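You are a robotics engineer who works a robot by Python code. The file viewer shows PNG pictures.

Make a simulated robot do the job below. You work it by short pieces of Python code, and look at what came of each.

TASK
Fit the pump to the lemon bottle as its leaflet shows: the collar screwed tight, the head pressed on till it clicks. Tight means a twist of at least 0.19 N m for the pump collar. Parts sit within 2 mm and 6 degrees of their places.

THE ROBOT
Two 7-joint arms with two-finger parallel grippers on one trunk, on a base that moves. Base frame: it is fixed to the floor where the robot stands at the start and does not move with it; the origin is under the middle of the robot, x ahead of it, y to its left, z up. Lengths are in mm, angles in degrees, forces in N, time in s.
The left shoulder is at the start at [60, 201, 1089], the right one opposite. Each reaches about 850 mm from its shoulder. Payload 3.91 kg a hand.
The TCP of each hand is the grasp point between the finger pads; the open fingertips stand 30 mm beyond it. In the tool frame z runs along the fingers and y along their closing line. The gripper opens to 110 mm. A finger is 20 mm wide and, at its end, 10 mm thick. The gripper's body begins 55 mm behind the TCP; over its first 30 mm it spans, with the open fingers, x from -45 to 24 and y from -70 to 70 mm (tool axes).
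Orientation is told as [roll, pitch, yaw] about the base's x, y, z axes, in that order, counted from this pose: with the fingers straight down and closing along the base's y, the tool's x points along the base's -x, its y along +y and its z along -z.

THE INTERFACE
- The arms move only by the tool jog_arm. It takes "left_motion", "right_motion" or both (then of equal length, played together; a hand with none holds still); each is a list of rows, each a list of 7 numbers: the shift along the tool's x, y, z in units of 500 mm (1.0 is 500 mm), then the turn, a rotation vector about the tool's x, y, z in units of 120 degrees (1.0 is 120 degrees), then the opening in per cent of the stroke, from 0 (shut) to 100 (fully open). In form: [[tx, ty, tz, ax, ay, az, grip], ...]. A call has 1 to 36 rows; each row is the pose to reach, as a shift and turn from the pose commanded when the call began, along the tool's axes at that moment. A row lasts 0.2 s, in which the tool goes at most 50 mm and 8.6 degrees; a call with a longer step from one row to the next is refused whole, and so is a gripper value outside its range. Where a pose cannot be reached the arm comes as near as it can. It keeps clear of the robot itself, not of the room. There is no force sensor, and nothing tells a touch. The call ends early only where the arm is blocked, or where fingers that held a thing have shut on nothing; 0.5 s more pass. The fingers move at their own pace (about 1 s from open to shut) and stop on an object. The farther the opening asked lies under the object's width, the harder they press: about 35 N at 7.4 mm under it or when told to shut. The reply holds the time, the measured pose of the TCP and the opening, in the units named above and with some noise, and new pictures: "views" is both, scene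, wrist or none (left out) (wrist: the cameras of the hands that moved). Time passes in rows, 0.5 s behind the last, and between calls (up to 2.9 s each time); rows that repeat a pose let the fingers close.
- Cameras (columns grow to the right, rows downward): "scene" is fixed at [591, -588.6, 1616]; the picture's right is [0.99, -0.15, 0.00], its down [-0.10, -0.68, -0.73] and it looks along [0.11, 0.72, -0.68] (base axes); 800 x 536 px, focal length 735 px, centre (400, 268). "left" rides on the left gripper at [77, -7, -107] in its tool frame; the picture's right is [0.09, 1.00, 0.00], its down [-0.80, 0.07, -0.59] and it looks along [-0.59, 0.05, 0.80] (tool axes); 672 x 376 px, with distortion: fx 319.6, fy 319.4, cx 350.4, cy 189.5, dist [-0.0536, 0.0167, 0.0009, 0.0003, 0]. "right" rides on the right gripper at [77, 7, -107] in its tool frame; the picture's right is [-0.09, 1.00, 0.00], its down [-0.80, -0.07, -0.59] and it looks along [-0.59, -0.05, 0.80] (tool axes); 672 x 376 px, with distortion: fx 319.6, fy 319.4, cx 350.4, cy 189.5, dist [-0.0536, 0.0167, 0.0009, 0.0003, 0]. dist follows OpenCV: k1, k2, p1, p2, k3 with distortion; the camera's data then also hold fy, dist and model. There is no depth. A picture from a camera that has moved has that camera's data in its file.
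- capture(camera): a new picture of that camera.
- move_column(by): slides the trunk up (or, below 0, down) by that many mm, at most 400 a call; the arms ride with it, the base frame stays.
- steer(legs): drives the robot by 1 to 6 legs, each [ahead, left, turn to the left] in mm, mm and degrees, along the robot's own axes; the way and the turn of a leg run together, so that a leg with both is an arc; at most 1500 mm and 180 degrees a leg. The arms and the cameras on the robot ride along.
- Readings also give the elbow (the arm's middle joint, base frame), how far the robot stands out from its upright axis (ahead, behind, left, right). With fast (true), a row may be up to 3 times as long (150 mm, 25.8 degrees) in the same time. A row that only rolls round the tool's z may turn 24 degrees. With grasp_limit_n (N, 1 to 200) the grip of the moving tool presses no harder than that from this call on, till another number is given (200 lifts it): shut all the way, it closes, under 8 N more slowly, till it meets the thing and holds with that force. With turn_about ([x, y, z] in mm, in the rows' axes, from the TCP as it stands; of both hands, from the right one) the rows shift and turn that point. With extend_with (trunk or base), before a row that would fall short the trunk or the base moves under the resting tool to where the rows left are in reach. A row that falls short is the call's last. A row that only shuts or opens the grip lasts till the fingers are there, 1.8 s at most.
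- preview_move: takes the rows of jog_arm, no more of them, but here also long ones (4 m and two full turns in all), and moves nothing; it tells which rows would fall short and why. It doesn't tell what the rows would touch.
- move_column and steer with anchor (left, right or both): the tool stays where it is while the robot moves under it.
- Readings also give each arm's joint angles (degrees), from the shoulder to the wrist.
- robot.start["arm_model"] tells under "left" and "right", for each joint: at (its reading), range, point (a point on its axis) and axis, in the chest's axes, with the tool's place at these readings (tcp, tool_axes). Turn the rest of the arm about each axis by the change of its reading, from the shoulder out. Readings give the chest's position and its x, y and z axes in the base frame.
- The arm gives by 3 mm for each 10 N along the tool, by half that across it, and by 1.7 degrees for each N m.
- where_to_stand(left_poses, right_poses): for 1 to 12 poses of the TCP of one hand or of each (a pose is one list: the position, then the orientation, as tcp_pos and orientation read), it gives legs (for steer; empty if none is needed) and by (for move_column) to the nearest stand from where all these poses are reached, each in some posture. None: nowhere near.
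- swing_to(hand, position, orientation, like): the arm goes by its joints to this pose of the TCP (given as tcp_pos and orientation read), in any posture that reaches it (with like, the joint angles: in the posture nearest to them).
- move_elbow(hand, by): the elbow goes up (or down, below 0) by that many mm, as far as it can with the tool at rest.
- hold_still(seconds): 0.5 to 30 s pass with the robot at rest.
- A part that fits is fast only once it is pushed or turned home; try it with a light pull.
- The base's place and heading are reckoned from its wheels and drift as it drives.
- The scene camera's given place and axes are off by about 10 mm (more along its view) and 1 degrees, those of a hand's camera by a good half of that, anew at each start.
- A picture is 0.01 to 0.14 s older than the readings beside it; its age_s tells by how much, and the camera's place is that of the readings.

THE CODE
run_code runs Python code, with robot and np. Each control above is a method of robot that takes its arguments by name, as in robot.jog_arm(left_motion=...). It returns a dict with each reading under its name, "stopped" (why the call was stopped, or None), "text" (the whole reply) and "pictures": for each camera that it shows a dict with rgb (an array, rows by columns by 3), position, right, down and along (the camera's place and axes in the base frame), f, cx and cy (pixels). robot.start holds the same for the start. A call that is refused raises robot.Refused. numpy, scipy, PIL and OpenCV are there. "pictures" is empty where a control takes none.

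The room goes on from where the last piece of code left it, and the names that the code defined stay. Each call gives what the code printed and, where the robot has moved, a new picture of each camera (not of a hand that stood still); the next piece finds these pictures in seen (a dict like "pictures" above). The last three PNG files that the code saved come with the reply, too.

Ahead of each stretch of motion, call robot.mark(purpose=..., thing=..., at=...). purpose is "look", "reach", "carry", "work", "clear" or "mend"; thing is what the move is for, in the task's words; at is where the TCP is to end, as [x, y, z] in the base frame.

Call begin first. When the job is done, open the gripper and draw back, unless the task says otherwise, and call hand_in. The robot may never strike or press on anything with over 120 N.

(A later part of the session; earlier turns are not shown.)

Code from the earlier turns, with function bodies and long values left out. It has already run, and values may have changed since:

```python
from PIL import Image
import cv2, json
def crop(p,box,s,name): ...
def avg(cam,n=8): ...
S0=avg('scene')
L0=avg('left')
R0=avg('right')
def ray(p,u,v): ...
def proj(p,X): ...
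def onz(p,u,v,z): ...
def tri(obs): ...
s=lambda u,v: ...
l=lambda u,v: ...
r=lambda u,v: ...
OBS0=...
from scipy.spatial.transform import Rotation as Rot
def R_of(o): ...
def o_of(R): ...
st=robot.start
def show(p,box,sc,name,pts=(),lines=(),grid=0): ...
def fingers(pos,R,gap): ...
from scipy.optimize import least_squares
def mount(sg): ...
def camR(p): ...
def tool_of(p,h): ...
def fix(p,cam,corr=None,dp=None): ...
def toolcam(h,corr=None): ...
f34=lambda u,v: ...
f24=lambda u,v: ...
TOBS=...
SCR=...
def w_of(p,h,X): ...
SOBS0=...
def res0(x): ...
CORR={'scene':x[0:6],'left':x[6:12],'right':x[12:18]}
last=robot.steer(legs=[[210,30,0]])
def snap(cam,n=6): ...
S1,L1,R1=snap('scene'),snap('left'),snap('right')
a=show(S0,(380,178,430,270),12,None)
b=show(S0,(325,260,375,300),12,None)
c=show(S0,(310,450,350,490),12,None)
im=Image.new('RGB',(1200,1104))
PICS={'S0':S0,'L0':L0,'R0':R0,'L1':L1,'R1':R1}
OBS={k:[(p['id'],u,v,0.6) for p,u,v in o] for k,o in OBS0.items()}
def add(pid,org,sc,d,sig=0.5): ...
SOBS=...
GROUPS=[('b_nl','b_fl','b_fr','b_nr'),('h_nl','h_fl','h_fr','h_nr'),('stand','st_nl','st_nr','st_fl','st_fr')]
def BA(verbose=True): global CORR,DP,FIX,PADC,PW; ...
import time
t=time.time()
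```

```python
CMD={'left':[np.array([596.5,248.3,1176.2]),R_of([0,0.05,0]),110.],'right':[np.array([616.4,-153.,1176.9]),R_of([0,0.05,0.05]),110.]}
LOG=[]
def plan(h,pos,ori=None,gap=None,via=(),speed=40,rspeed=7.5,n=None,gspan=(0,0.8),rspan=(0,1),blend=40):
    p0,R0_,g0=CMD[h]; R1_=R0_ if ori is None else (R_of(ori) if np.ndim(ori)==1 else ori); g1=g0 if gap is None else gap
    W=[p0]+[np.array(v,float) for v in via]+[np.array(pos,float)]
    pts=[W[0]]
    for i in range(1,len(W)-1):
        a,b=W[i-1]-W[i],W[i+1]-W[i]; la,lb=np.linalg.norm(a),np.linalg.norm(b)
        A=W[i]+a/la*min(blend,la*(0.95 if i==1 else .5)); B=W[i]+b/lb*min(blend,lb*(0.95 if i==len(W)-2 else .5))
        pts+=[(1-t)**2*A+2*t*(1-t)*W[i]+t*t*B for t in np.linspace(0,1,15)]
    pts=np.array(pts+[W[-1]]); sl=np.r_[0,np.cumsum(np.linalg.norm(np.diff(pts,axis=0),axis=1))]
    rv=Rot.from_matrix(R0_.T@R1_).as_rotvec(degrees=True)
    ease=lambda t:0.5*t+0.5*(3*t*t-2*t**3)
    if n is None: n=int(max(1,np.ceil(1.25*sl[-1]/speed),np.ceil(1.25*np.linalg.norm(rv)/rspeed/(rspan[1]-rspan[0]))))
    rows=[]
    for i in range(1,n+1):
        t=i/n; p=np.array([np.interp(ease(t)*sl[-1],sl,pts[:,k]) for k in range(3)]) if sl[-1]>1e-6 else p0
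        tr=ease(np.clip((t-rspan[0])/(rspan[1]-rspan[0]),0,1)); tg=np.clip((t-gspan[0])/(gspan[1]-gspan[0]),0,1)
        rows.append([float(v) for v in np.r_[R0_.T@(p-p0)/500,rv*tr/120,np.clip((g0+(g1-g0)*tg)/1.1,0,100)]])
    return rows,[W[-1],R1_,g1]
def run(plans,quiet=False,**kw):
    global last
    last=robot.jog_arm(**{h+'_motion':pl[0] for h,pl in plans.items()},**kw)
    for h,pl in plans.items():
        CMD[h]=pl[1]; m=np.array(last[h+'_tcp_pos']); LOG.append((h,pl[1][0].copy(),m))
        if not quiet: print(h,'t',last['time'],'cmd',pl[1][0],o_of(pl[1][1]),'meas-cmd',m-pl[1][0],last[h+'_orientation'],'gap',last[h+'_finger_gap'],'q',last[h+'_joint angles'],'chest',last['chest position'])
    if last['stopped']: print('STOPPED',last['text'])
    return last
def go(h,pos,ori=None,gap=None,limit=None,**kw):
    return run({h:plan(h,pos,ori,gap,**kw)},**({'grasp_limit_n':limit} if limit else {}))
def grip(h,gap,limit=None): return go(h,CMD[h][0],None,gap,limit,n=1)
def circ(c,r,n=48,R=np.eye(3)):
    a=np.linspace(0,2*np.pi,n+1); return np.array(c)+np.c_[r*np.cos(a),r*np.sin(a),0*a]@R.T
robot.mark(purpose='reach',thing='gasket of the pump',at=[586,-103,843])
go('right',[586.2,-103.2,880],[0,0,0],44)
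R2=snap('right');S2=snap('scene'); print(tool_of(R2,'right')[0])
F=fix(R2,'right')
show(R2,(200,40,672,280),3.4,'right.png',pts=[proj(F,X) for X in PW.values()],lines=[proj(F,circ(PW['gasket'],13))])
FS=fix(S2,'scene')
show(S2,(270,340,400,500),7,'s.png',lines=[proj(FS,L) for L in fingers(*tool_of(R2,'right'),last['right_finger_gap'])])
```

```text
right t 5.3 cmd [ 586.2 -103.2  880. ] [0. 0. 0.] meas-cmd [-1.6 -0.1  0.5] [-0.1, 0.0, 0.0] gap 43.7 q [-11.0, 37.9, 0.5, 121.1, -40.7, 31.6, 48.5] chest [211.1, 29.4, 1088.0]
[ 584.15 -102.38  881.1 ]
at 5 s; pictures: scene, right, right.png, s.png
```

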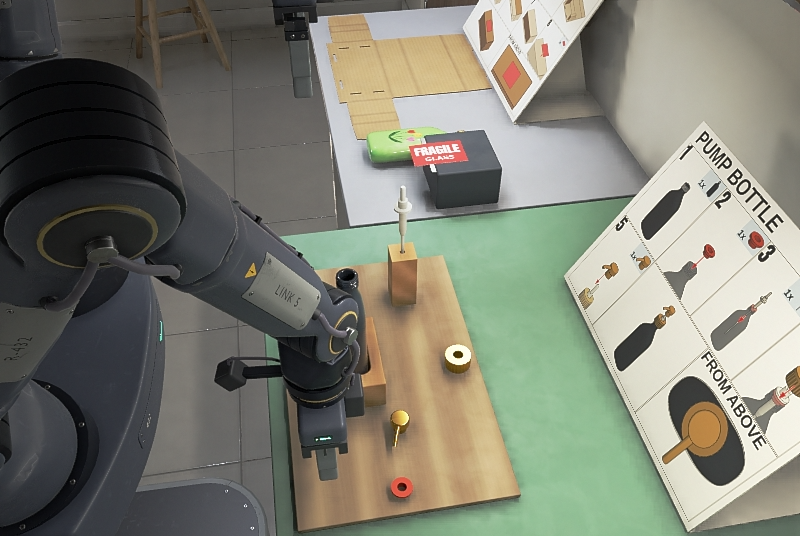

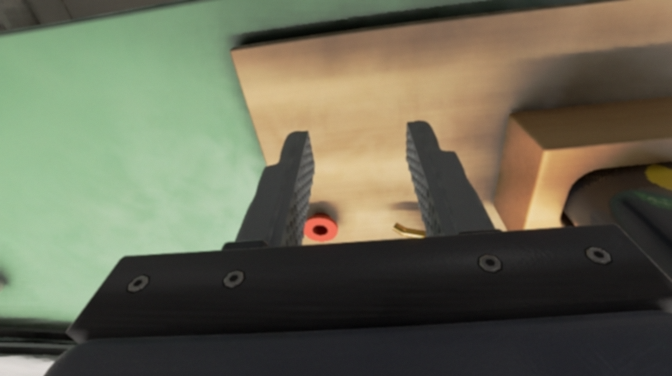

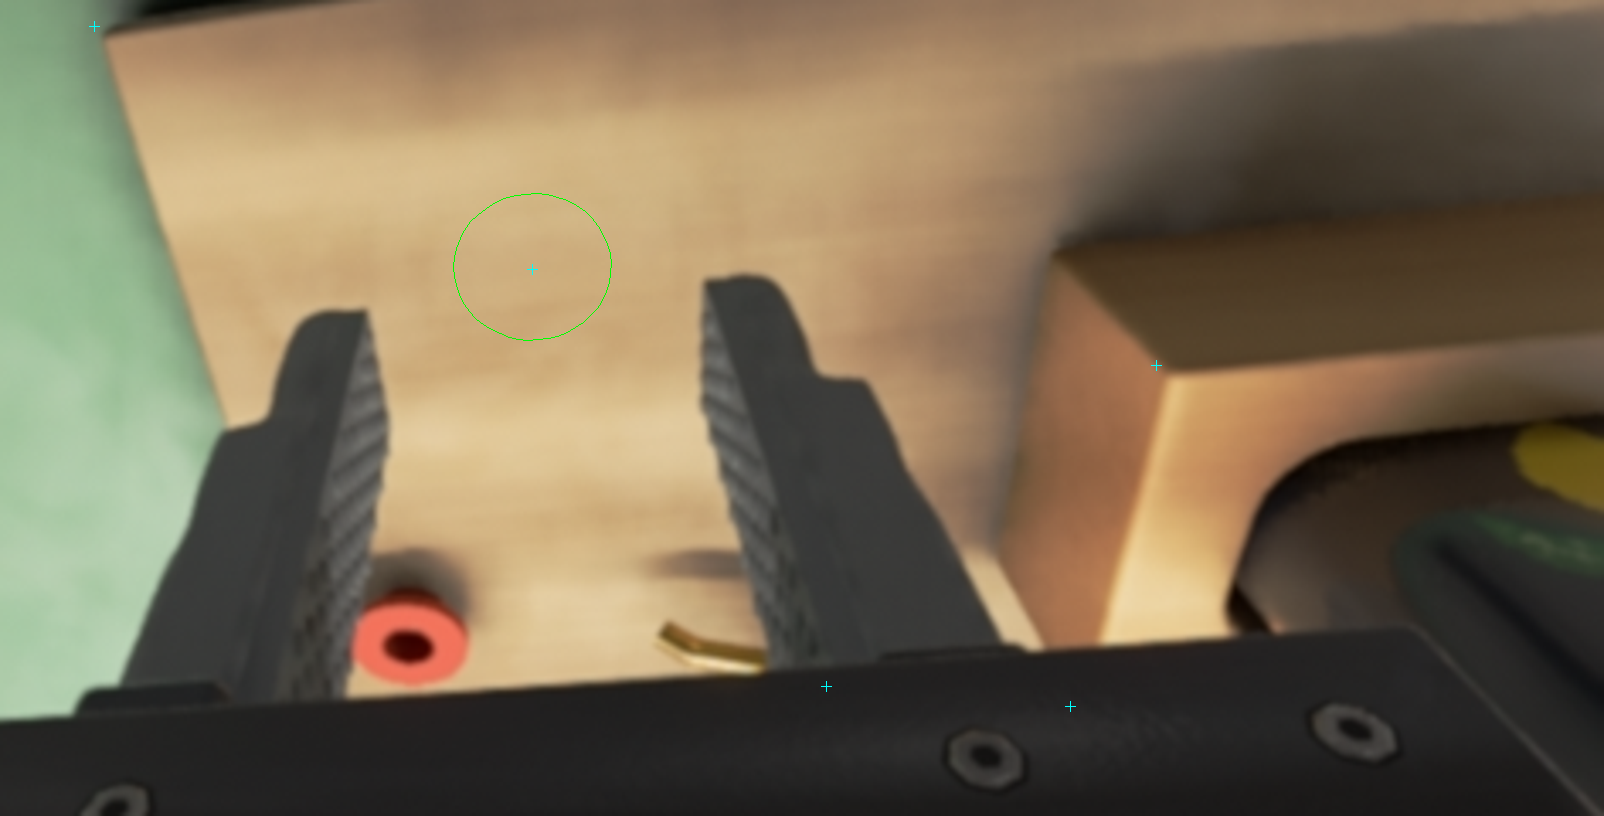

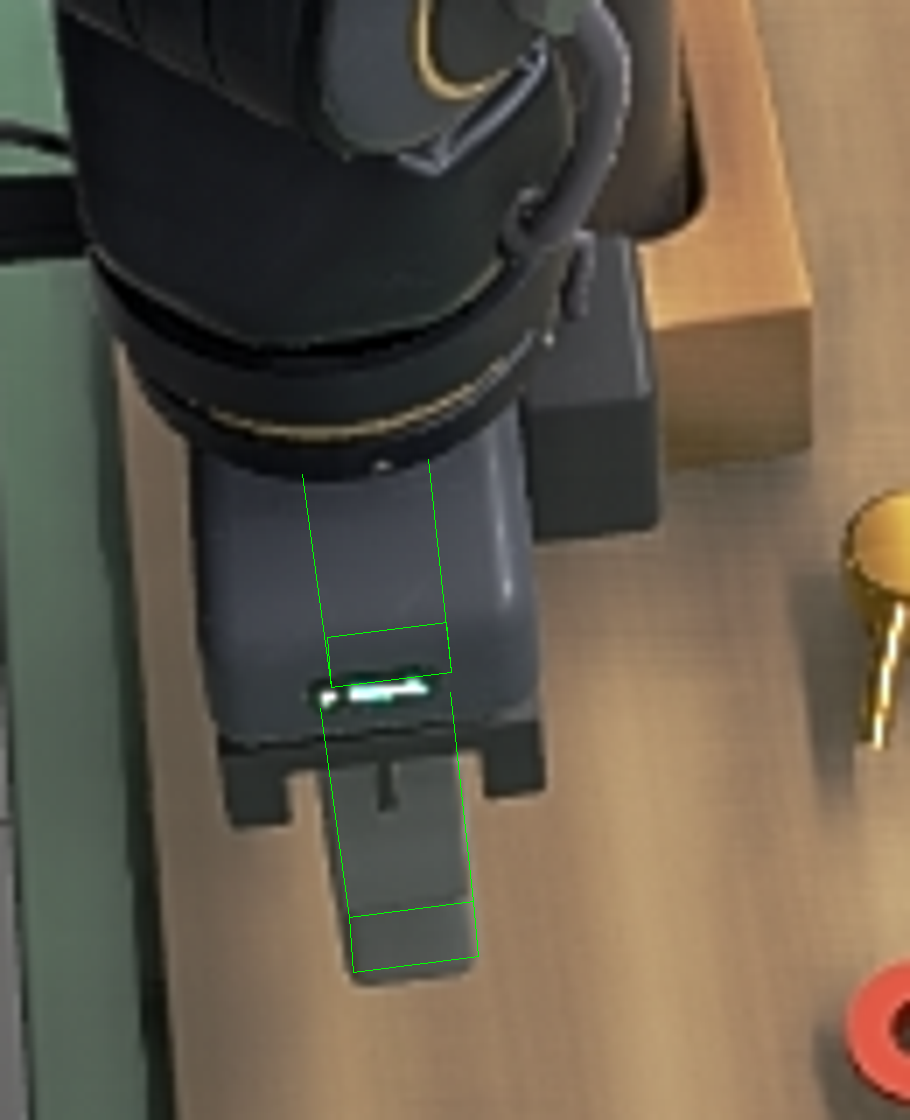

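```python
S2b=snap('scene');R2b=snap('right')
def redblob(p,box,th=0.5):
    im=cv2.resize(p['rgb'][box[1]:box[3],box[0]:box[2]].astype(np.float32),None,fx=6,fy=6,interpolation=cv2.INTER_CUBIC)
    m=((im[...,0]-im[...,1])>85).astype(np.uint8)
    cs,_=cv2.findContours(m,cv2.RETR_LIST,cv2.CHAIN_APPROX_NONE); out=[]
    for c in sorted(cs,key=len)[::-1][:2]:
        if len(c)>20:
            (u,v),(a,b),an=cv2.fitEllipse(c); out.append(np.array([box[0]+(u+.5)/6,box[1]+(v+.5)/6,a/6,b/6]))
    return out
print(redblob(S2,(380,465,425,510)),redblob(S2b,(380,465,425,510)),redblob(S0,(310,450,350,490)))
print(redblob(R2b,(295,205,345,245)))
PICS['R2']=R2
add('R2',(200,40),3.4,{'b_nr':(104,38),'h_nr':(1167,375),'gasket2':(409,646),'tip':(662,633)})
g=redblob(S2b,(380,465,425,510))[0]; add('S0',(0,0),1,{'gasket2':g[:2]},0.3)
gp=43.85/2
TOBS+=[('right',X,(200+u/3.4,40+v/3.4)) for X,(u,v) in (((10,-gp,30),(368,308)),((-10,-gp,30),(390,428)),((10,gp,30),(704,281)),((-10,gp,30),(700,402)))]
BA()
F=fix(R2,'right',dp=DP['R2'])
show(R2b,(280,100,450,260),7,'right.png',pts=[proj(F,X) for X in PW.values()],lines=[proj(F,circ(PW['gasket2'],13))]+[proj(toolcam('right'),L) for L in fingers(np.zeros(3),np.eye(3),43.85)])
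Image.fromarray(np.clip(np.abs(S2b['rgb'].astype(int)-S0['rgb'])*3,0,255).astype(np.uint8)).save('d.png')
```

```text
[array([402.09, 487.23,  19.91,  21.65]), array([402.07, 487.26,   8.18,   9.13])] [array([402.09, 487.24,  19.91,  21.63]), array([402.07, 487.26,   8.18,   9.13])] [array([331.11, 469.7 ,  18.81,  21.07]), array([331.08, 469.67,   8.25,   9.13])]
[array([320.8 , 229.34,  23.97,  33.62]), array([320.37, 230.15,   9.42,  13.84])]
[[ 4.8   9.53 32.69 -0.44  0.04 -0.27]
 [-0.52  0.7  11.35  0.4   0.29  0.18]
 [-3.56  2.18  5.36  0.15 -0.2   0.2 ]] [ 23.31 -63.83  24.98  45.52   2.25  -1.77  -0.08  -0.51   0.55  -0.03]
[('boss', 'L1', array([0.17, 1.84]))]
{'L0': array([-0.  , -0.15, -0.14, -0.02,  0.01, -0.01]), 'R0': array([ 0.05,  0.11,  0.32,  0.03, -0.03,  0.01]), 'L1': array([ 0.09,  0.1 ,  0.04,  0.01, -0.  ,  0.03]), 'R1': array([ 0.12,  0.44, -0.06,  0.02,  0.01, -0.01]), 'R2': array([-0.3 , -0.54, -0.1 , -0.01,  0.01, -0.02])}
b_nl [531.75 248.79 807.95] [1.13 1.12 1.53]
b_fl [789.06 257.99 807.99] [1.49 1.18 1.53]
b_fr [ 802.   -159.5   807.99] [1.5  0.98 1.53]
b_nr [ 544.78 -167.01  807.93] [0.79 0.94 1.52]
gasket [ 587.12 -102.2   818.9 ] [0.93 0.91 1.66]
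collar [767.7   40.27 828.63] [1.41 1.14 1.88]
head [677.22 -49.84 830.76] [1.23 1.13 2.65]
bottle [626.95  44.31 991.  ] [0.7  0.66 1.04]
stand [712.63 176.17 898.21] [0.99 0.83 1.21]
h_nl [590.26 100.15 851.41] [0.92 0.87 1.25]
h_fl [660.74 101.77 851.44] [1.06 0.82 1.25]
h_fr [664.43 -11.71 851.42] [1.02 0.9  1.26]
st_nl [694.44 193.48 898.11] [0.96 0.82 1.21]
st_nr [695.55 157.71 898.1 ] [0.95 0.79 1.21]
t_nl [503.87 347.42 798.92] [1.32 1.62 2.38]
h_nr [594.27 -14.31 851.42] [0.84 0.74 1.23]
st_fl [729.83 194.25 898.16] [1.07 0.91 1.21]
st_fr [730.73 159.17 898.15] [1.05 0.82 1.21]
flange [712.98 175.82 978.76] [0.96 0.81 1.24]
stem [ 712.61  176.06 1011.09] [0.87 0.77 1.15]
boss [712.16 176.23 989.96] [1.14 0.8  1.3 ]
gasket2 [ 666.78 -136.46  818.64] [1.07 0.89 1.46]
at 5 s; pictures: right.png, d.png
```

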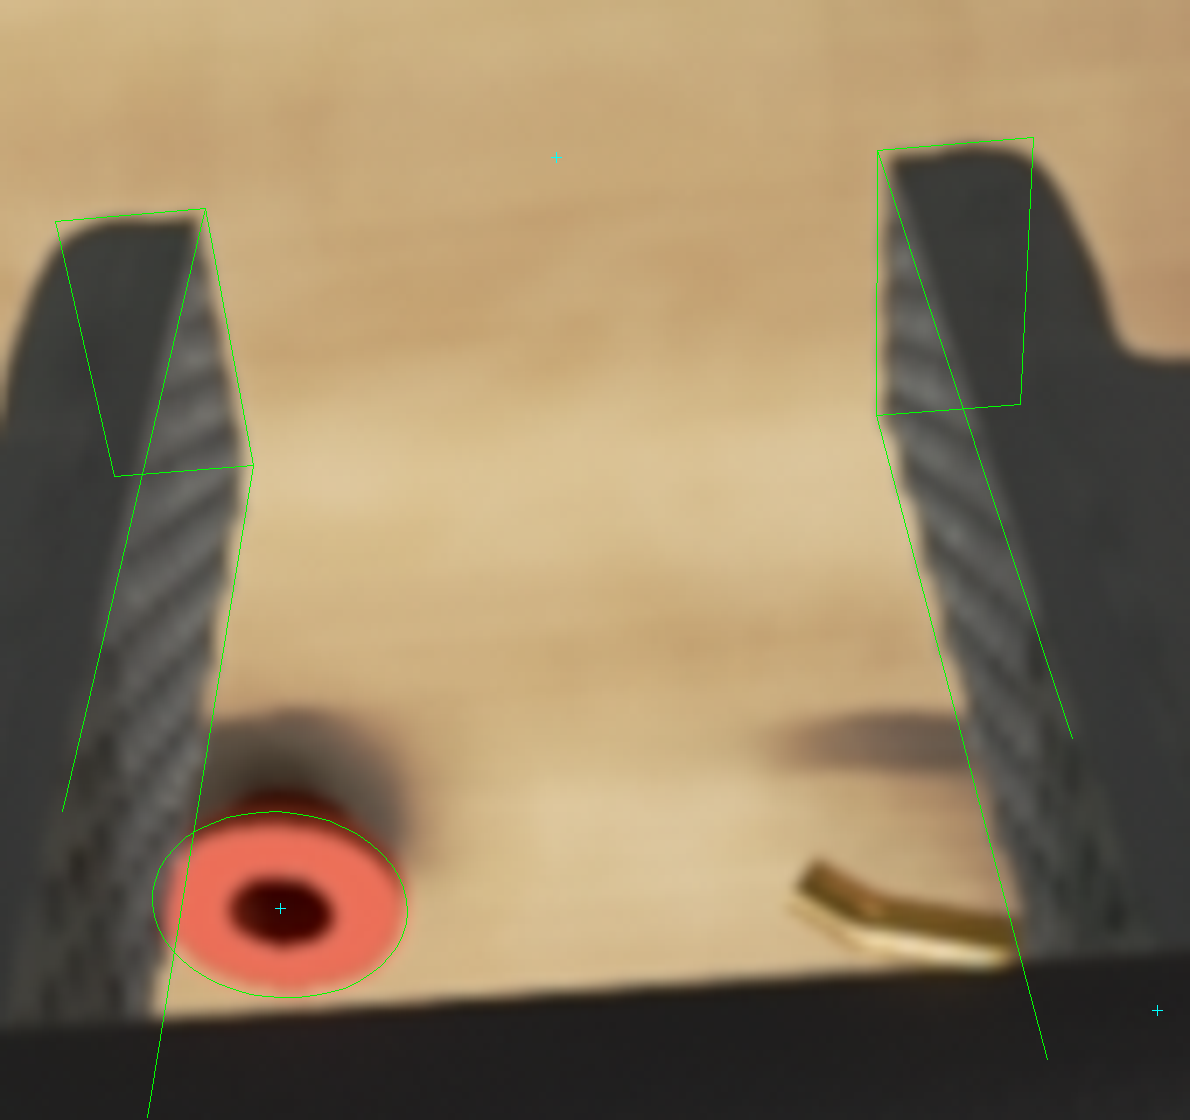

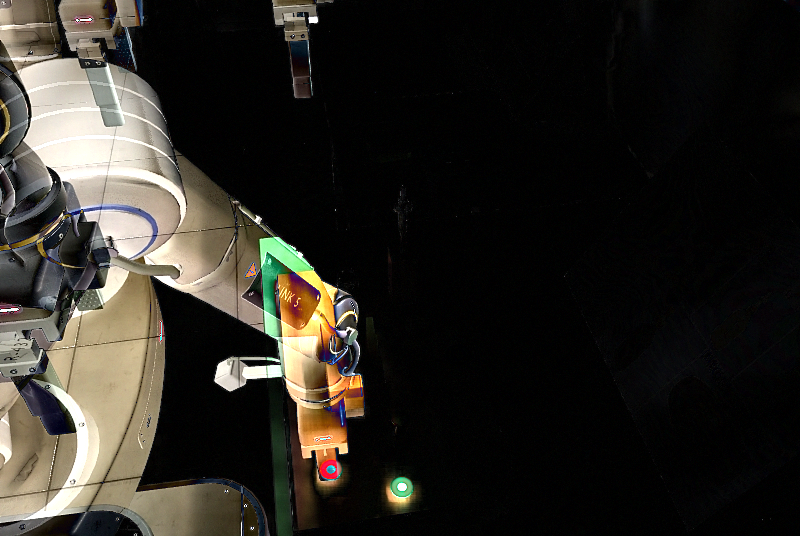

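```python
robot.mark(purpose='reach',thing='gasket of the pump',at=[667,-136,844])
go('right',[668.3,-136.7,856],[0,0,0],40,via=[[660,-133,872]])
R3=snap('right');S3=snap('scene'); print(tool_of(R3,'right')[0])
F=fix(R3,'right')
show(R3,(200,0,672,280),3.4,'right.png',pts=[proj(F,X) for X in PW.values()],lines=[proj(F,circ(PW['gasket2'],12.5))])
FS=fix(S3,'scene')
show(S3,(340,380,470,536),7,'s.png',lines=[proj(FS,L) for L in fingers(*tool_of(R3,'right'),last['right_finger_gap'])])
print(redblob(R3,(315,100,400,180)))
```

```text
right t 6.6 cmd [ 668.3 -136.7  856. ] [0. 0. 0.] meas-cmd [-2.8  0.   1.7] [-0.1, 0.1, 0.0] gap 40.6 q [-0.8, 45.8, 3.6, 104.7, -39.2, 37.6, 36.6] chest [210.7, 29.4, 1088.1]
[ 667.05 -135.21  856.39]
[array([356.69, 138.49,  45.15,  50.35]), array([356.72, 139.03,  19.67,  21.34])]
at 7 s; pictures: scene, right, right.png, s.png
```

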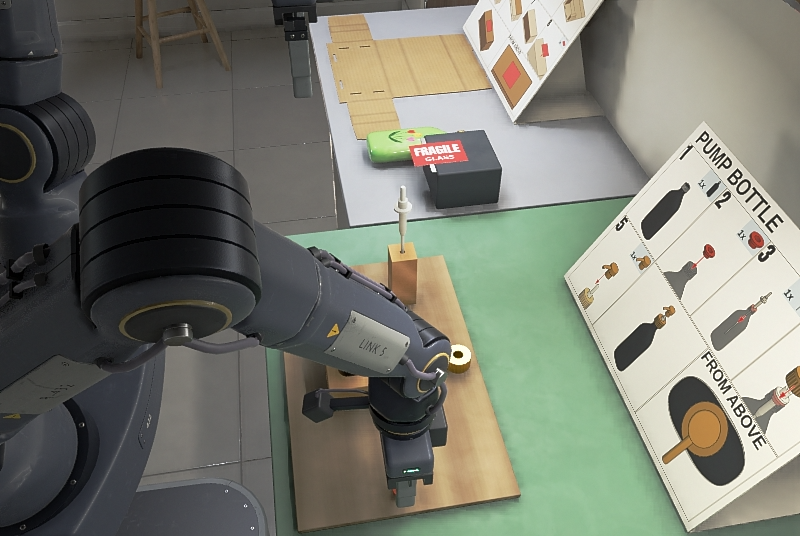

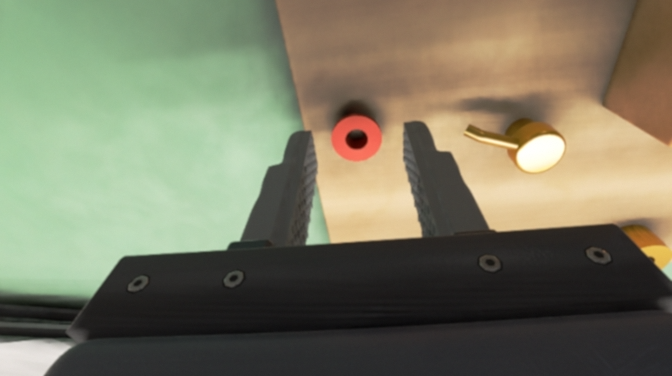

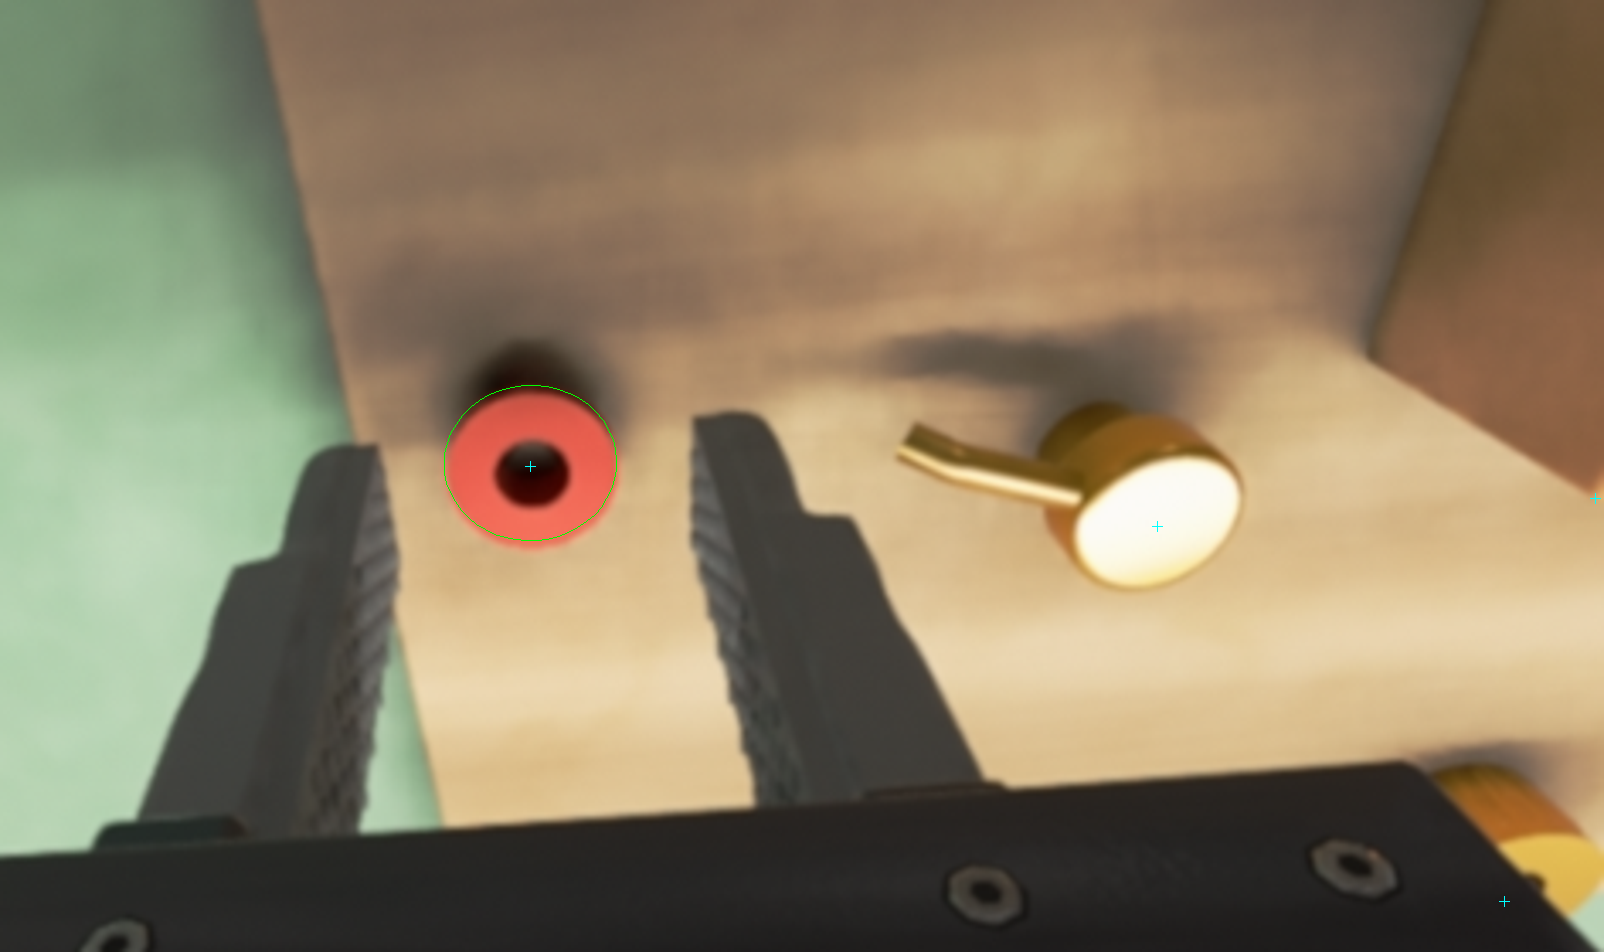

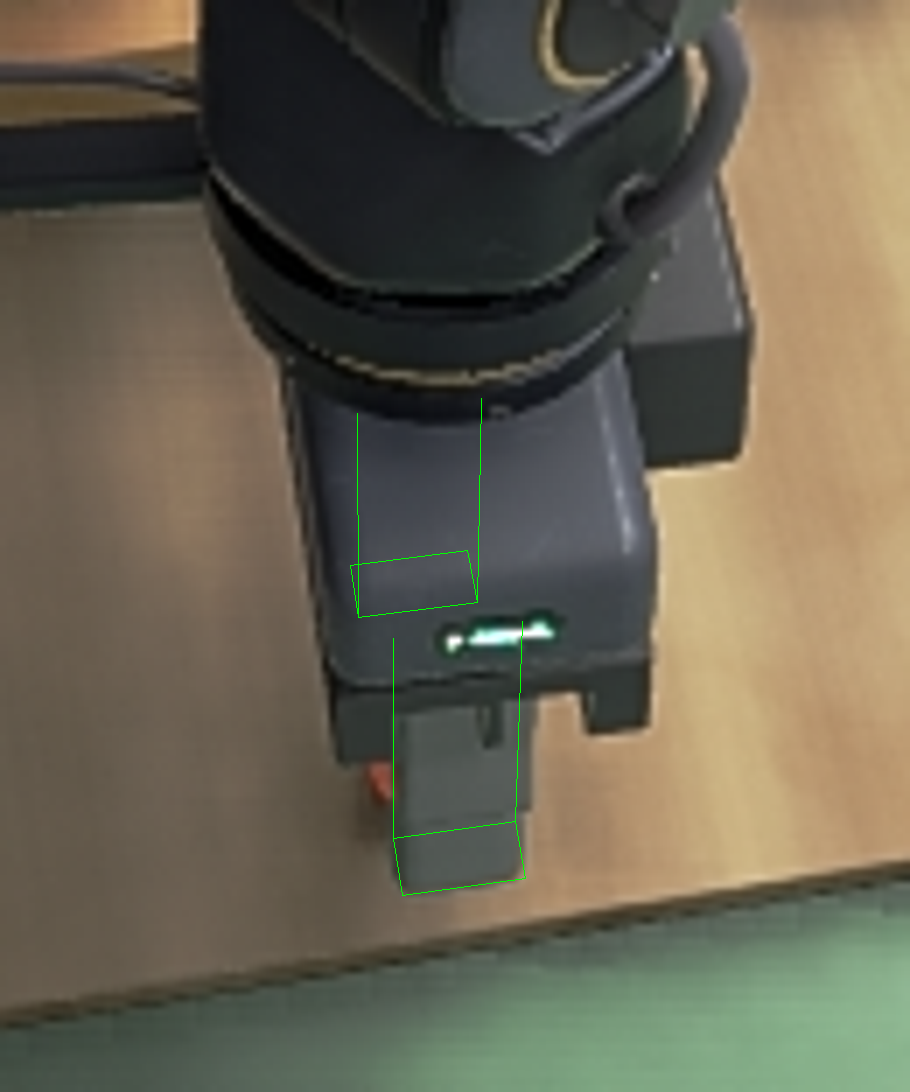

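```python
def blendpose(p,h,rd):
    t,R=tool_of(p,h); p['position']=p['position']+0.5*(np.array(rd)-t); return p
blendpose(R3,'right',LOG[-1][2]); blendpose(R2,'right',LOG[-2][2]); blendpose(R1,'right',[616.2,-152.9,1177.6]); blendpose(L1,'left',[596.7,249.5,1177.3]); blendpose(R0,'right',st['right_tcp_pos']); blendpose(L0,'left',st['left_tcp_pos'])
PICS['R3']=R3
add('R3',(0,0),1,{'gasket2':(356.72,139.13)},0.3); add('R3',(200,0),3.4,{'head':(1156,524),'h_fr':(1592,497),'tip':(908,444)})
BA()
def intool(p,h,u,v,ztool):
    o,d=ray(toolcam(h),u,v); return o+d*(ztool-o[2])/d[2]
t3=tool_of(R3,'right')[0]+DP['R3'][:3]; print(t3, PW['gasket2']-t3, intool(R3,'right',356.72,139.13,t3[2]-PW['gasket2'][2]))
```

```text
[[ 3.99  8.5  30.01 -0.49  0.12 -0.35]
 [-0.59  0.58 11.32  0.37  0.3   0.19]
 [-3.46  2.03  5.29  0.09 -0.25  0.23]] [ 23.04 -63.54  25.18  45.87   1.34  -2.    -0.    -0.5    0.57  -0.03]
[('boss', 'L1', array([0.17, 1.77]))]
{'L0': array([-0.29, -0.12, -0.04, -0.02,  0.02, -0.02]), 'R0': array([ 0.33,  0.08,  0.23,  0.02, -0.04,  0.  ]), 'L1': array([ 0.06,  0.07, -0.05,  0.01, -0.  ,  0.03]), 'R1': array([ 0.08,  0.43, -0.07,  0.02,  0.02, -0.01]), 'R2': array([-0.3 , -0.31,  0.05, -0.01,  0.  , -0.01]), 'R3': array([ 0.08, -0.1 , -0.07,  0.  ,  0.  , -0.02])}
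b_nl [531.88 249.47 806.96] [1.05 1.07 1.38]
b_fl [790.22 259.01 807.  ] [1.23 1.1  1.38]
b_fr [ 803.2  -159.81  807.  ] [1.19 0.83 1.38]
b_nr [ 545.18 -167.53  806.95] [0.66 0.66 1.37]
gasket [ 587.57 -102.33  817.83] [0.77 0.76 1.54]
collar [768.82  40.71 827.65] [1.21 1.08 1.79]
head [677.97 -49.27 828.49] [1.01 0.87 1.66]
bottle [627.24  44.71 990.8 ] [0.63 0.6  1.  ]
stand [713.36 176.88 897.64] [0.84 0.78 1.12]
h_nl [590.66 100.56 850.63] [0.79 0.85 1.14]
h_fl [661.38 102.23 850.66] [0.9  0.77 1.14]
h_fr [664.58 -11.49 850.63] [0.76 0.78 1.13]
st_nl [695.1  194.23 897.53] [0.82 0.77 1.12]
st_nr [696.21 158.37 897.52] [0.81 0.74 1.11]
t_nl [504.06 348.42 797.57] [1.24 1.58 2.24]
h_nr [594.88 -14.19 850.67] [0.68 0.61 1.12]
st_fl [730.64 195.04 897.59] [0.91 0.87 1.12]
st_fr [731.52 159.85 897.58] [0.89 0.77 1.12]
flange [713.58 176.54 978.57] [0.88 0.77 1.19]
stem [ 713.15  176.77 1011.06] [0.8  0.74 1.1 ]
boss [712.73 176.94 989.81] [1.06 0.77 1.25]
gasket2 [ 667.62 -137.08  818.25] [0.81 0.53 1.35]
tip [666.05 -83.86 821.36] [1.06 0.62 1.69]
[ 666.36 -136.06  856.97] [  1.26  -1.02 -38.72] [-1.37 -0.97 38.72]
at 7 s; pictures: none, as the robot has not moved
```

```python
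robot.mark(purpose='reach',thing='gasket of the pump',at=[667.6,-137,844])
go('right',CMD['right'][0]+[1.2,-1.0,-13],gap=34)
grip('right',0,limit=20)
R4=snap('right')
print(redblob(R4,(315,110,400,195)))
T=toolcam('right')
show(R4,(290,100,430,220),9,'right.png',lines=[proj(T,circ([0,0,26],12.4)),proj(T,circ([0,0,26],5.4))])
```

```text
right t 7.4 cmd [ 669.5 -137.7  843. ] [0. 0. 0.] meas-cmd [-1.  -0.2  0. ] [-0.1, 0.2, 0.0] gap 33.9 q [-0.6, 47.8, 2.7, 104.0, -39.9, 36.0, 36.8] chest [210.8, 29.4, 1088.1]
right t 8.9 cmd [ 669.5 -137.7  843. ] [0. 0. 0.] meas-cmd [-1.4  1.1  1.4] [-0.2, -0.1, 0.0] gap 23.6 q [-0.9, 47.6, 2.5, 104.4, -40.1, 35.7, 37.2] chest [210.9, 29.4, 1088.1]
[array([360.28, 159.88,  24.66,  45.82])]
at 9 s; pictures: scene, right, right.png
```

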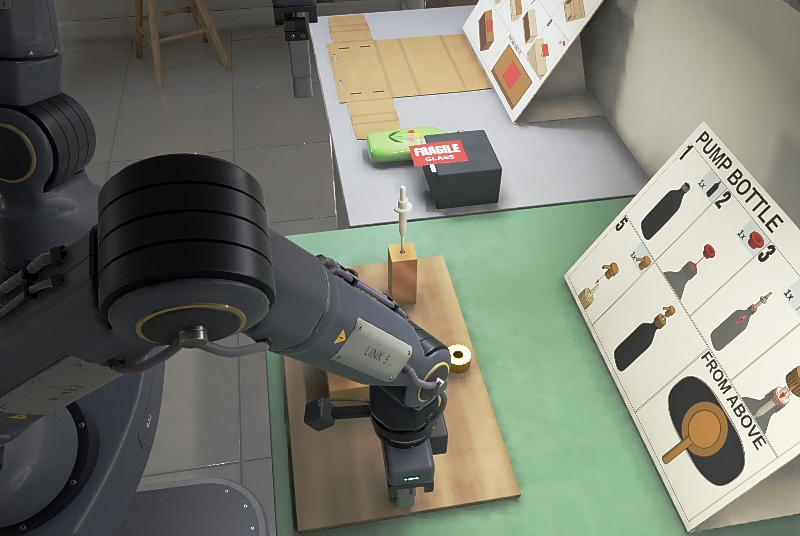

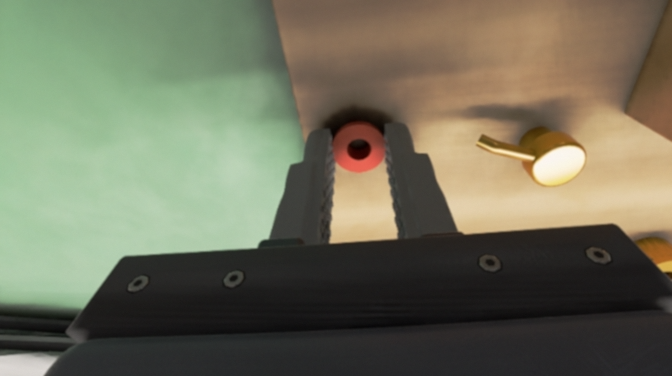

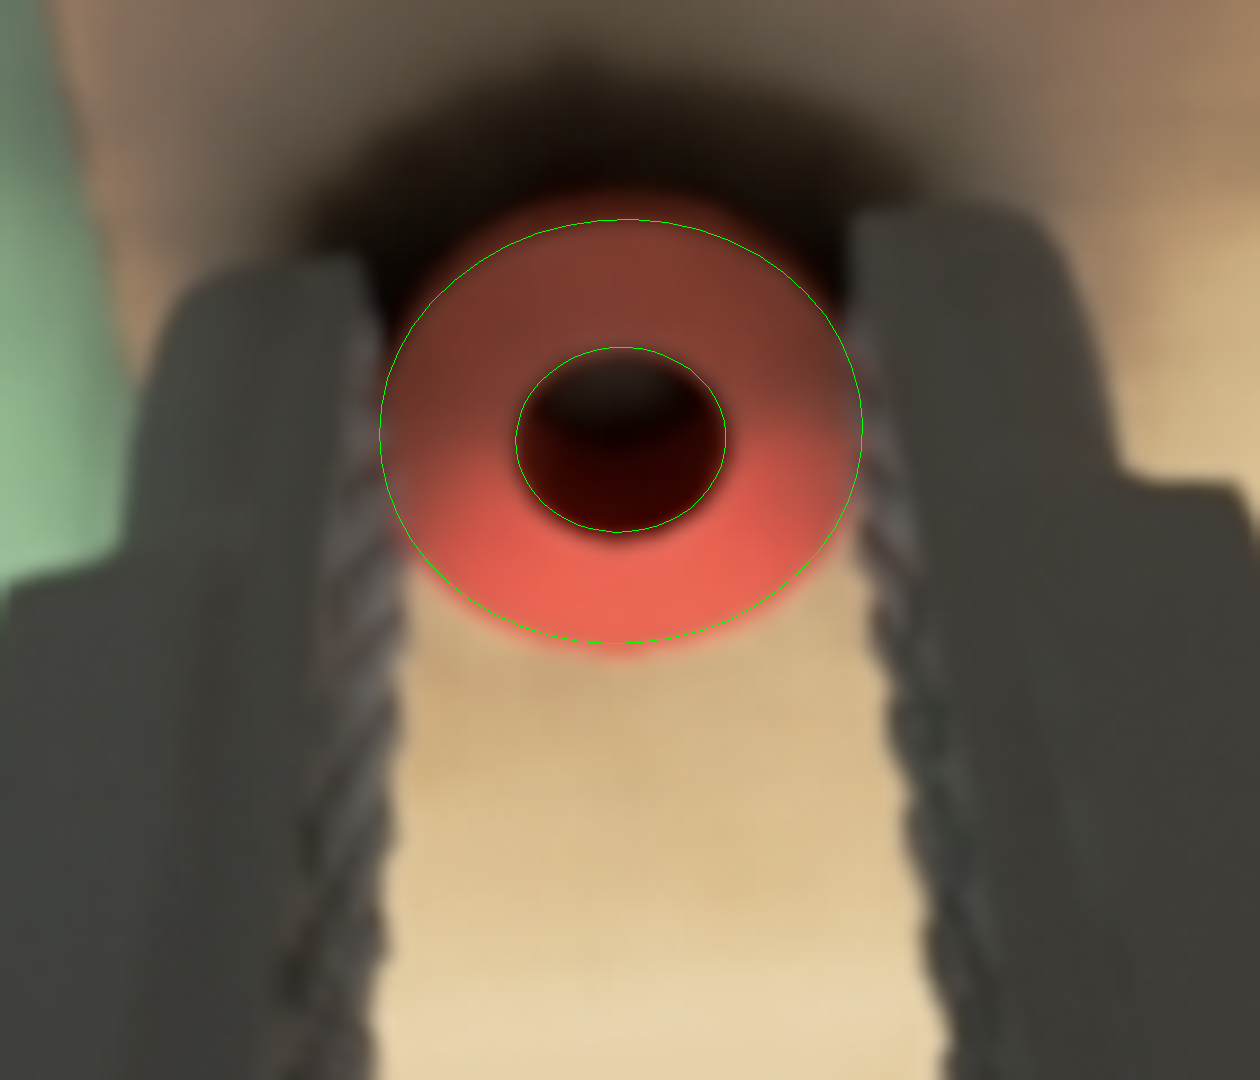

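```python
robot.mark(purpose='carry',thing='gasket to the bottle mouth',at=[627,45,1018])
go('right',[628.8,44.2,1058],via=[[660,-110,1075]],blend=130,speed=45)
R5=blendpose(snap('right'),'right',last['right_tcp_pos']);S5=snap('scene');L5=blendpose(snap('left'),'left',last['left_tcp_pos'])
t5,Rt=tool_of(R5,'right');print(t5,tool_of(L5,'left')[0])
def views(h,pR,pS,pO,lines,boxR=(290,40,430,200),boxS=(310,200,390,310),boxO=(40,10,180,130)):
    o='left' if h=='right' else 'right'
    F=fix(pR,h);FS=fix(pS,'scene');FO=fix(pO,o)
    show(pR,boxR,1000/(boxR[3]-boxR[1]),'a.png',lines=[proj(F,L) for L in lines])
    show(pS,boxS,1000/(boxS[3]-boxS[1]),'b.png',lines=[proj(FS,L) for L in lines])
    show(pO,boxO,1000/(boxO[3]-boxO[1]),'c.png',lines=[proj(FO,L) for L in lines])
B=PW['bottle']
views('right',R5,S5,L5,[circ(B,9.25),circ(B,12),circ(t5+Rt@[0,0,25.5],12.4),circ(t5+Rt@[0,0,36.7],8)])
```

```text
right t 11.4 cmd [ 628.8   44.2 1058. ] [0. 0. 0.] meas-cmd [-1.5  0.8  0. ] [0.1, 0.0, -0.2] gap 23.6 q [-25.1, 35.7, 16.3, 91.9, -26.7, 69.3, 52.7] chest [210.7, 29.8, 1088.0]
[ 627.63   45.36 1057.8 ] [ 596.94  248.44 1176.08]
at 11 s; pictures: scene, right, a.png, b.png, c.png
```

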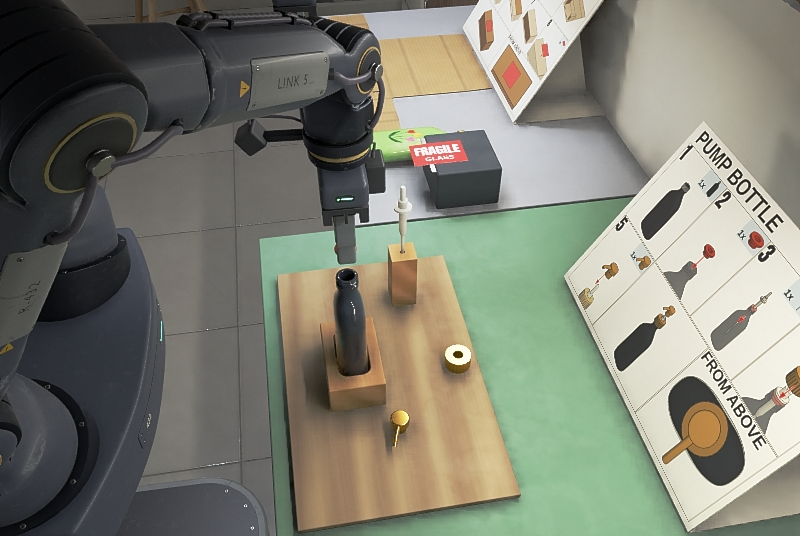

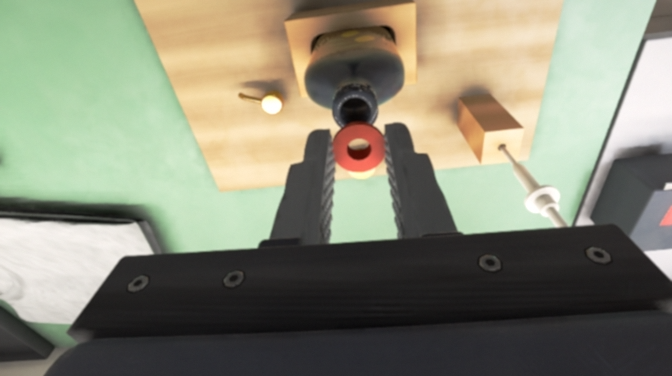

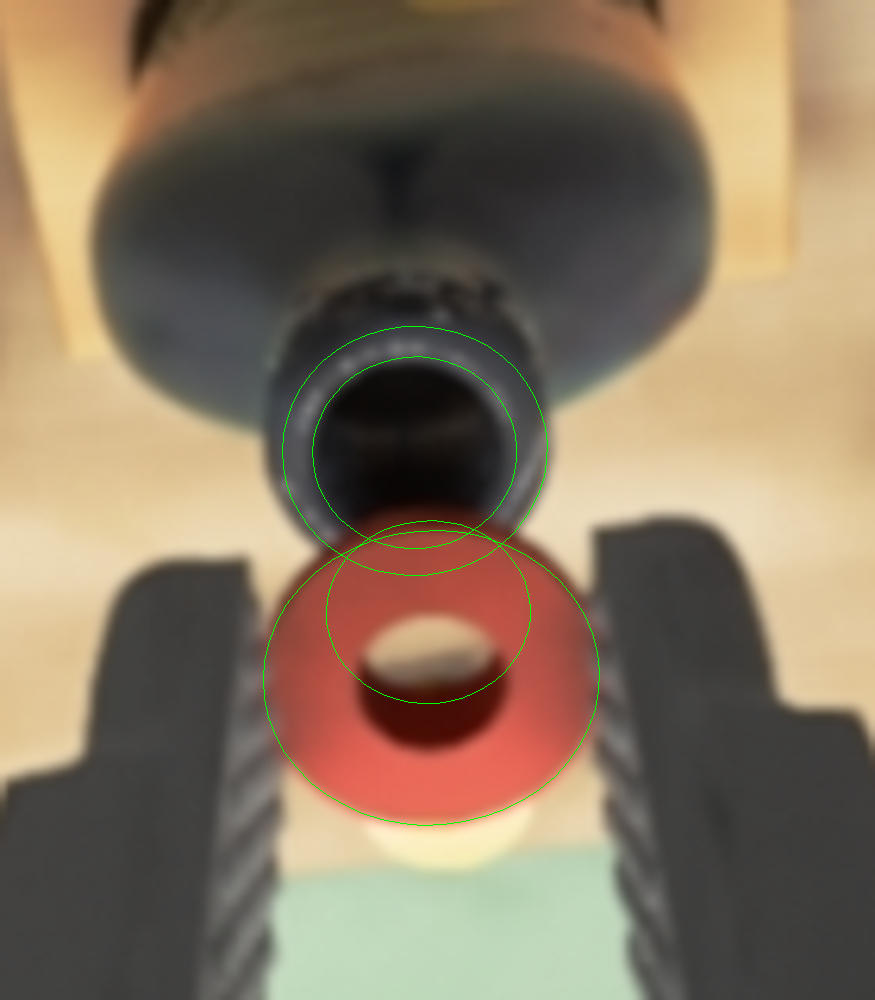

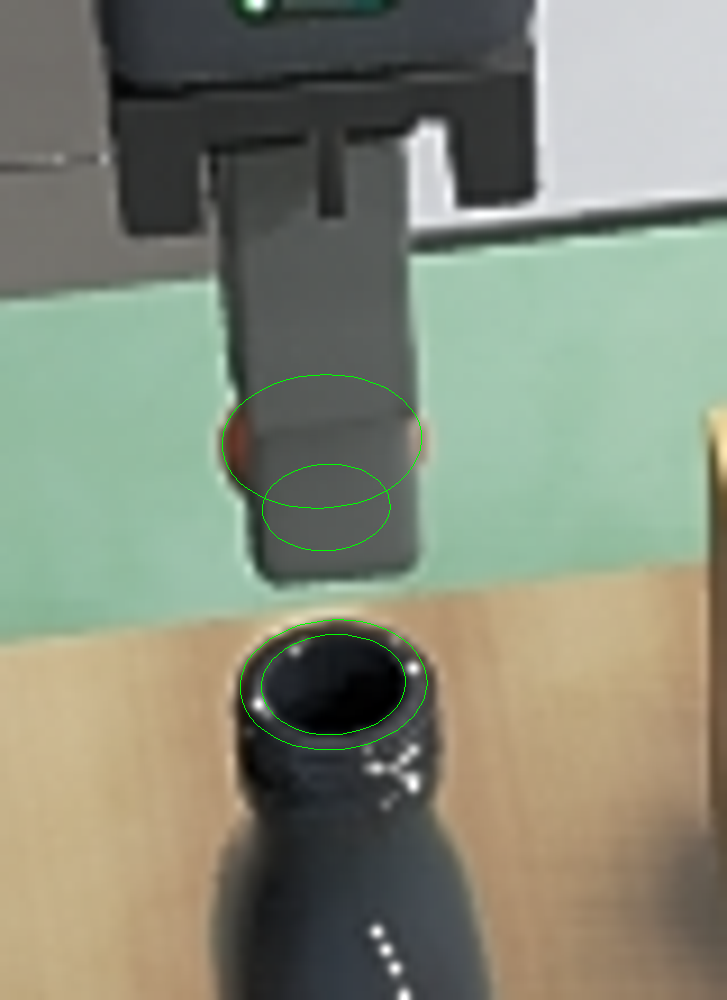

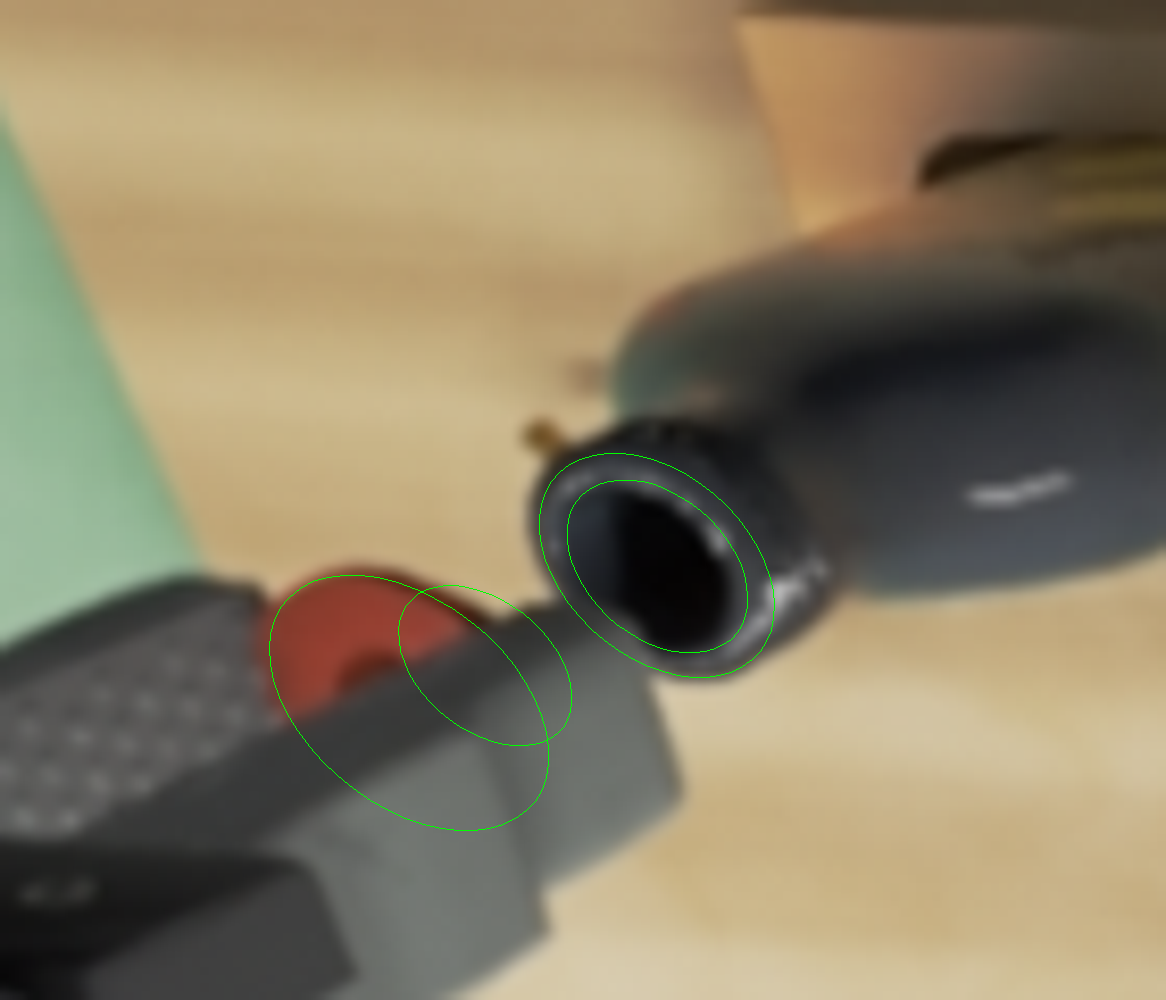

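```python
show(R5,(200,0,580,240),4.2,'r5.png')
go('right',[628.6,43.3,1029],speed=15)
def look(h):
    o='left' if h=='right' else 'right'
    return blendpose(snap(h),h,last[h+'_tcp_pos']),snap('scene'),blendpose(snap(o),o,last[o+'_tcp_pos'])
R6,S6,L6=look('right'); t6,Rt=tool_of(R6,'right');print(t6)
views('right',R6,S6,L6,[circ(B,13),circ(B-[0,0,14],13),circ(t6+Rt@[0,0,25.5],12.4)])
```

```text
right t 12.2 cmd [ 628.6   43.3 1029. ] [0. 0. 0.] meas-cmd [-2.2  0.3  1. ] [0.1, 0.0, -0.1] gap 23.6 q [-24.5, 37.5, 15.2, 94.7, -27.8, 64.6, 53.4] chest [210.7, 29.8, 1088.0]
[ 626.16   43.87 1029.31]
at 12 s; pictures: scene, right, a.png, b.png, c.png
```

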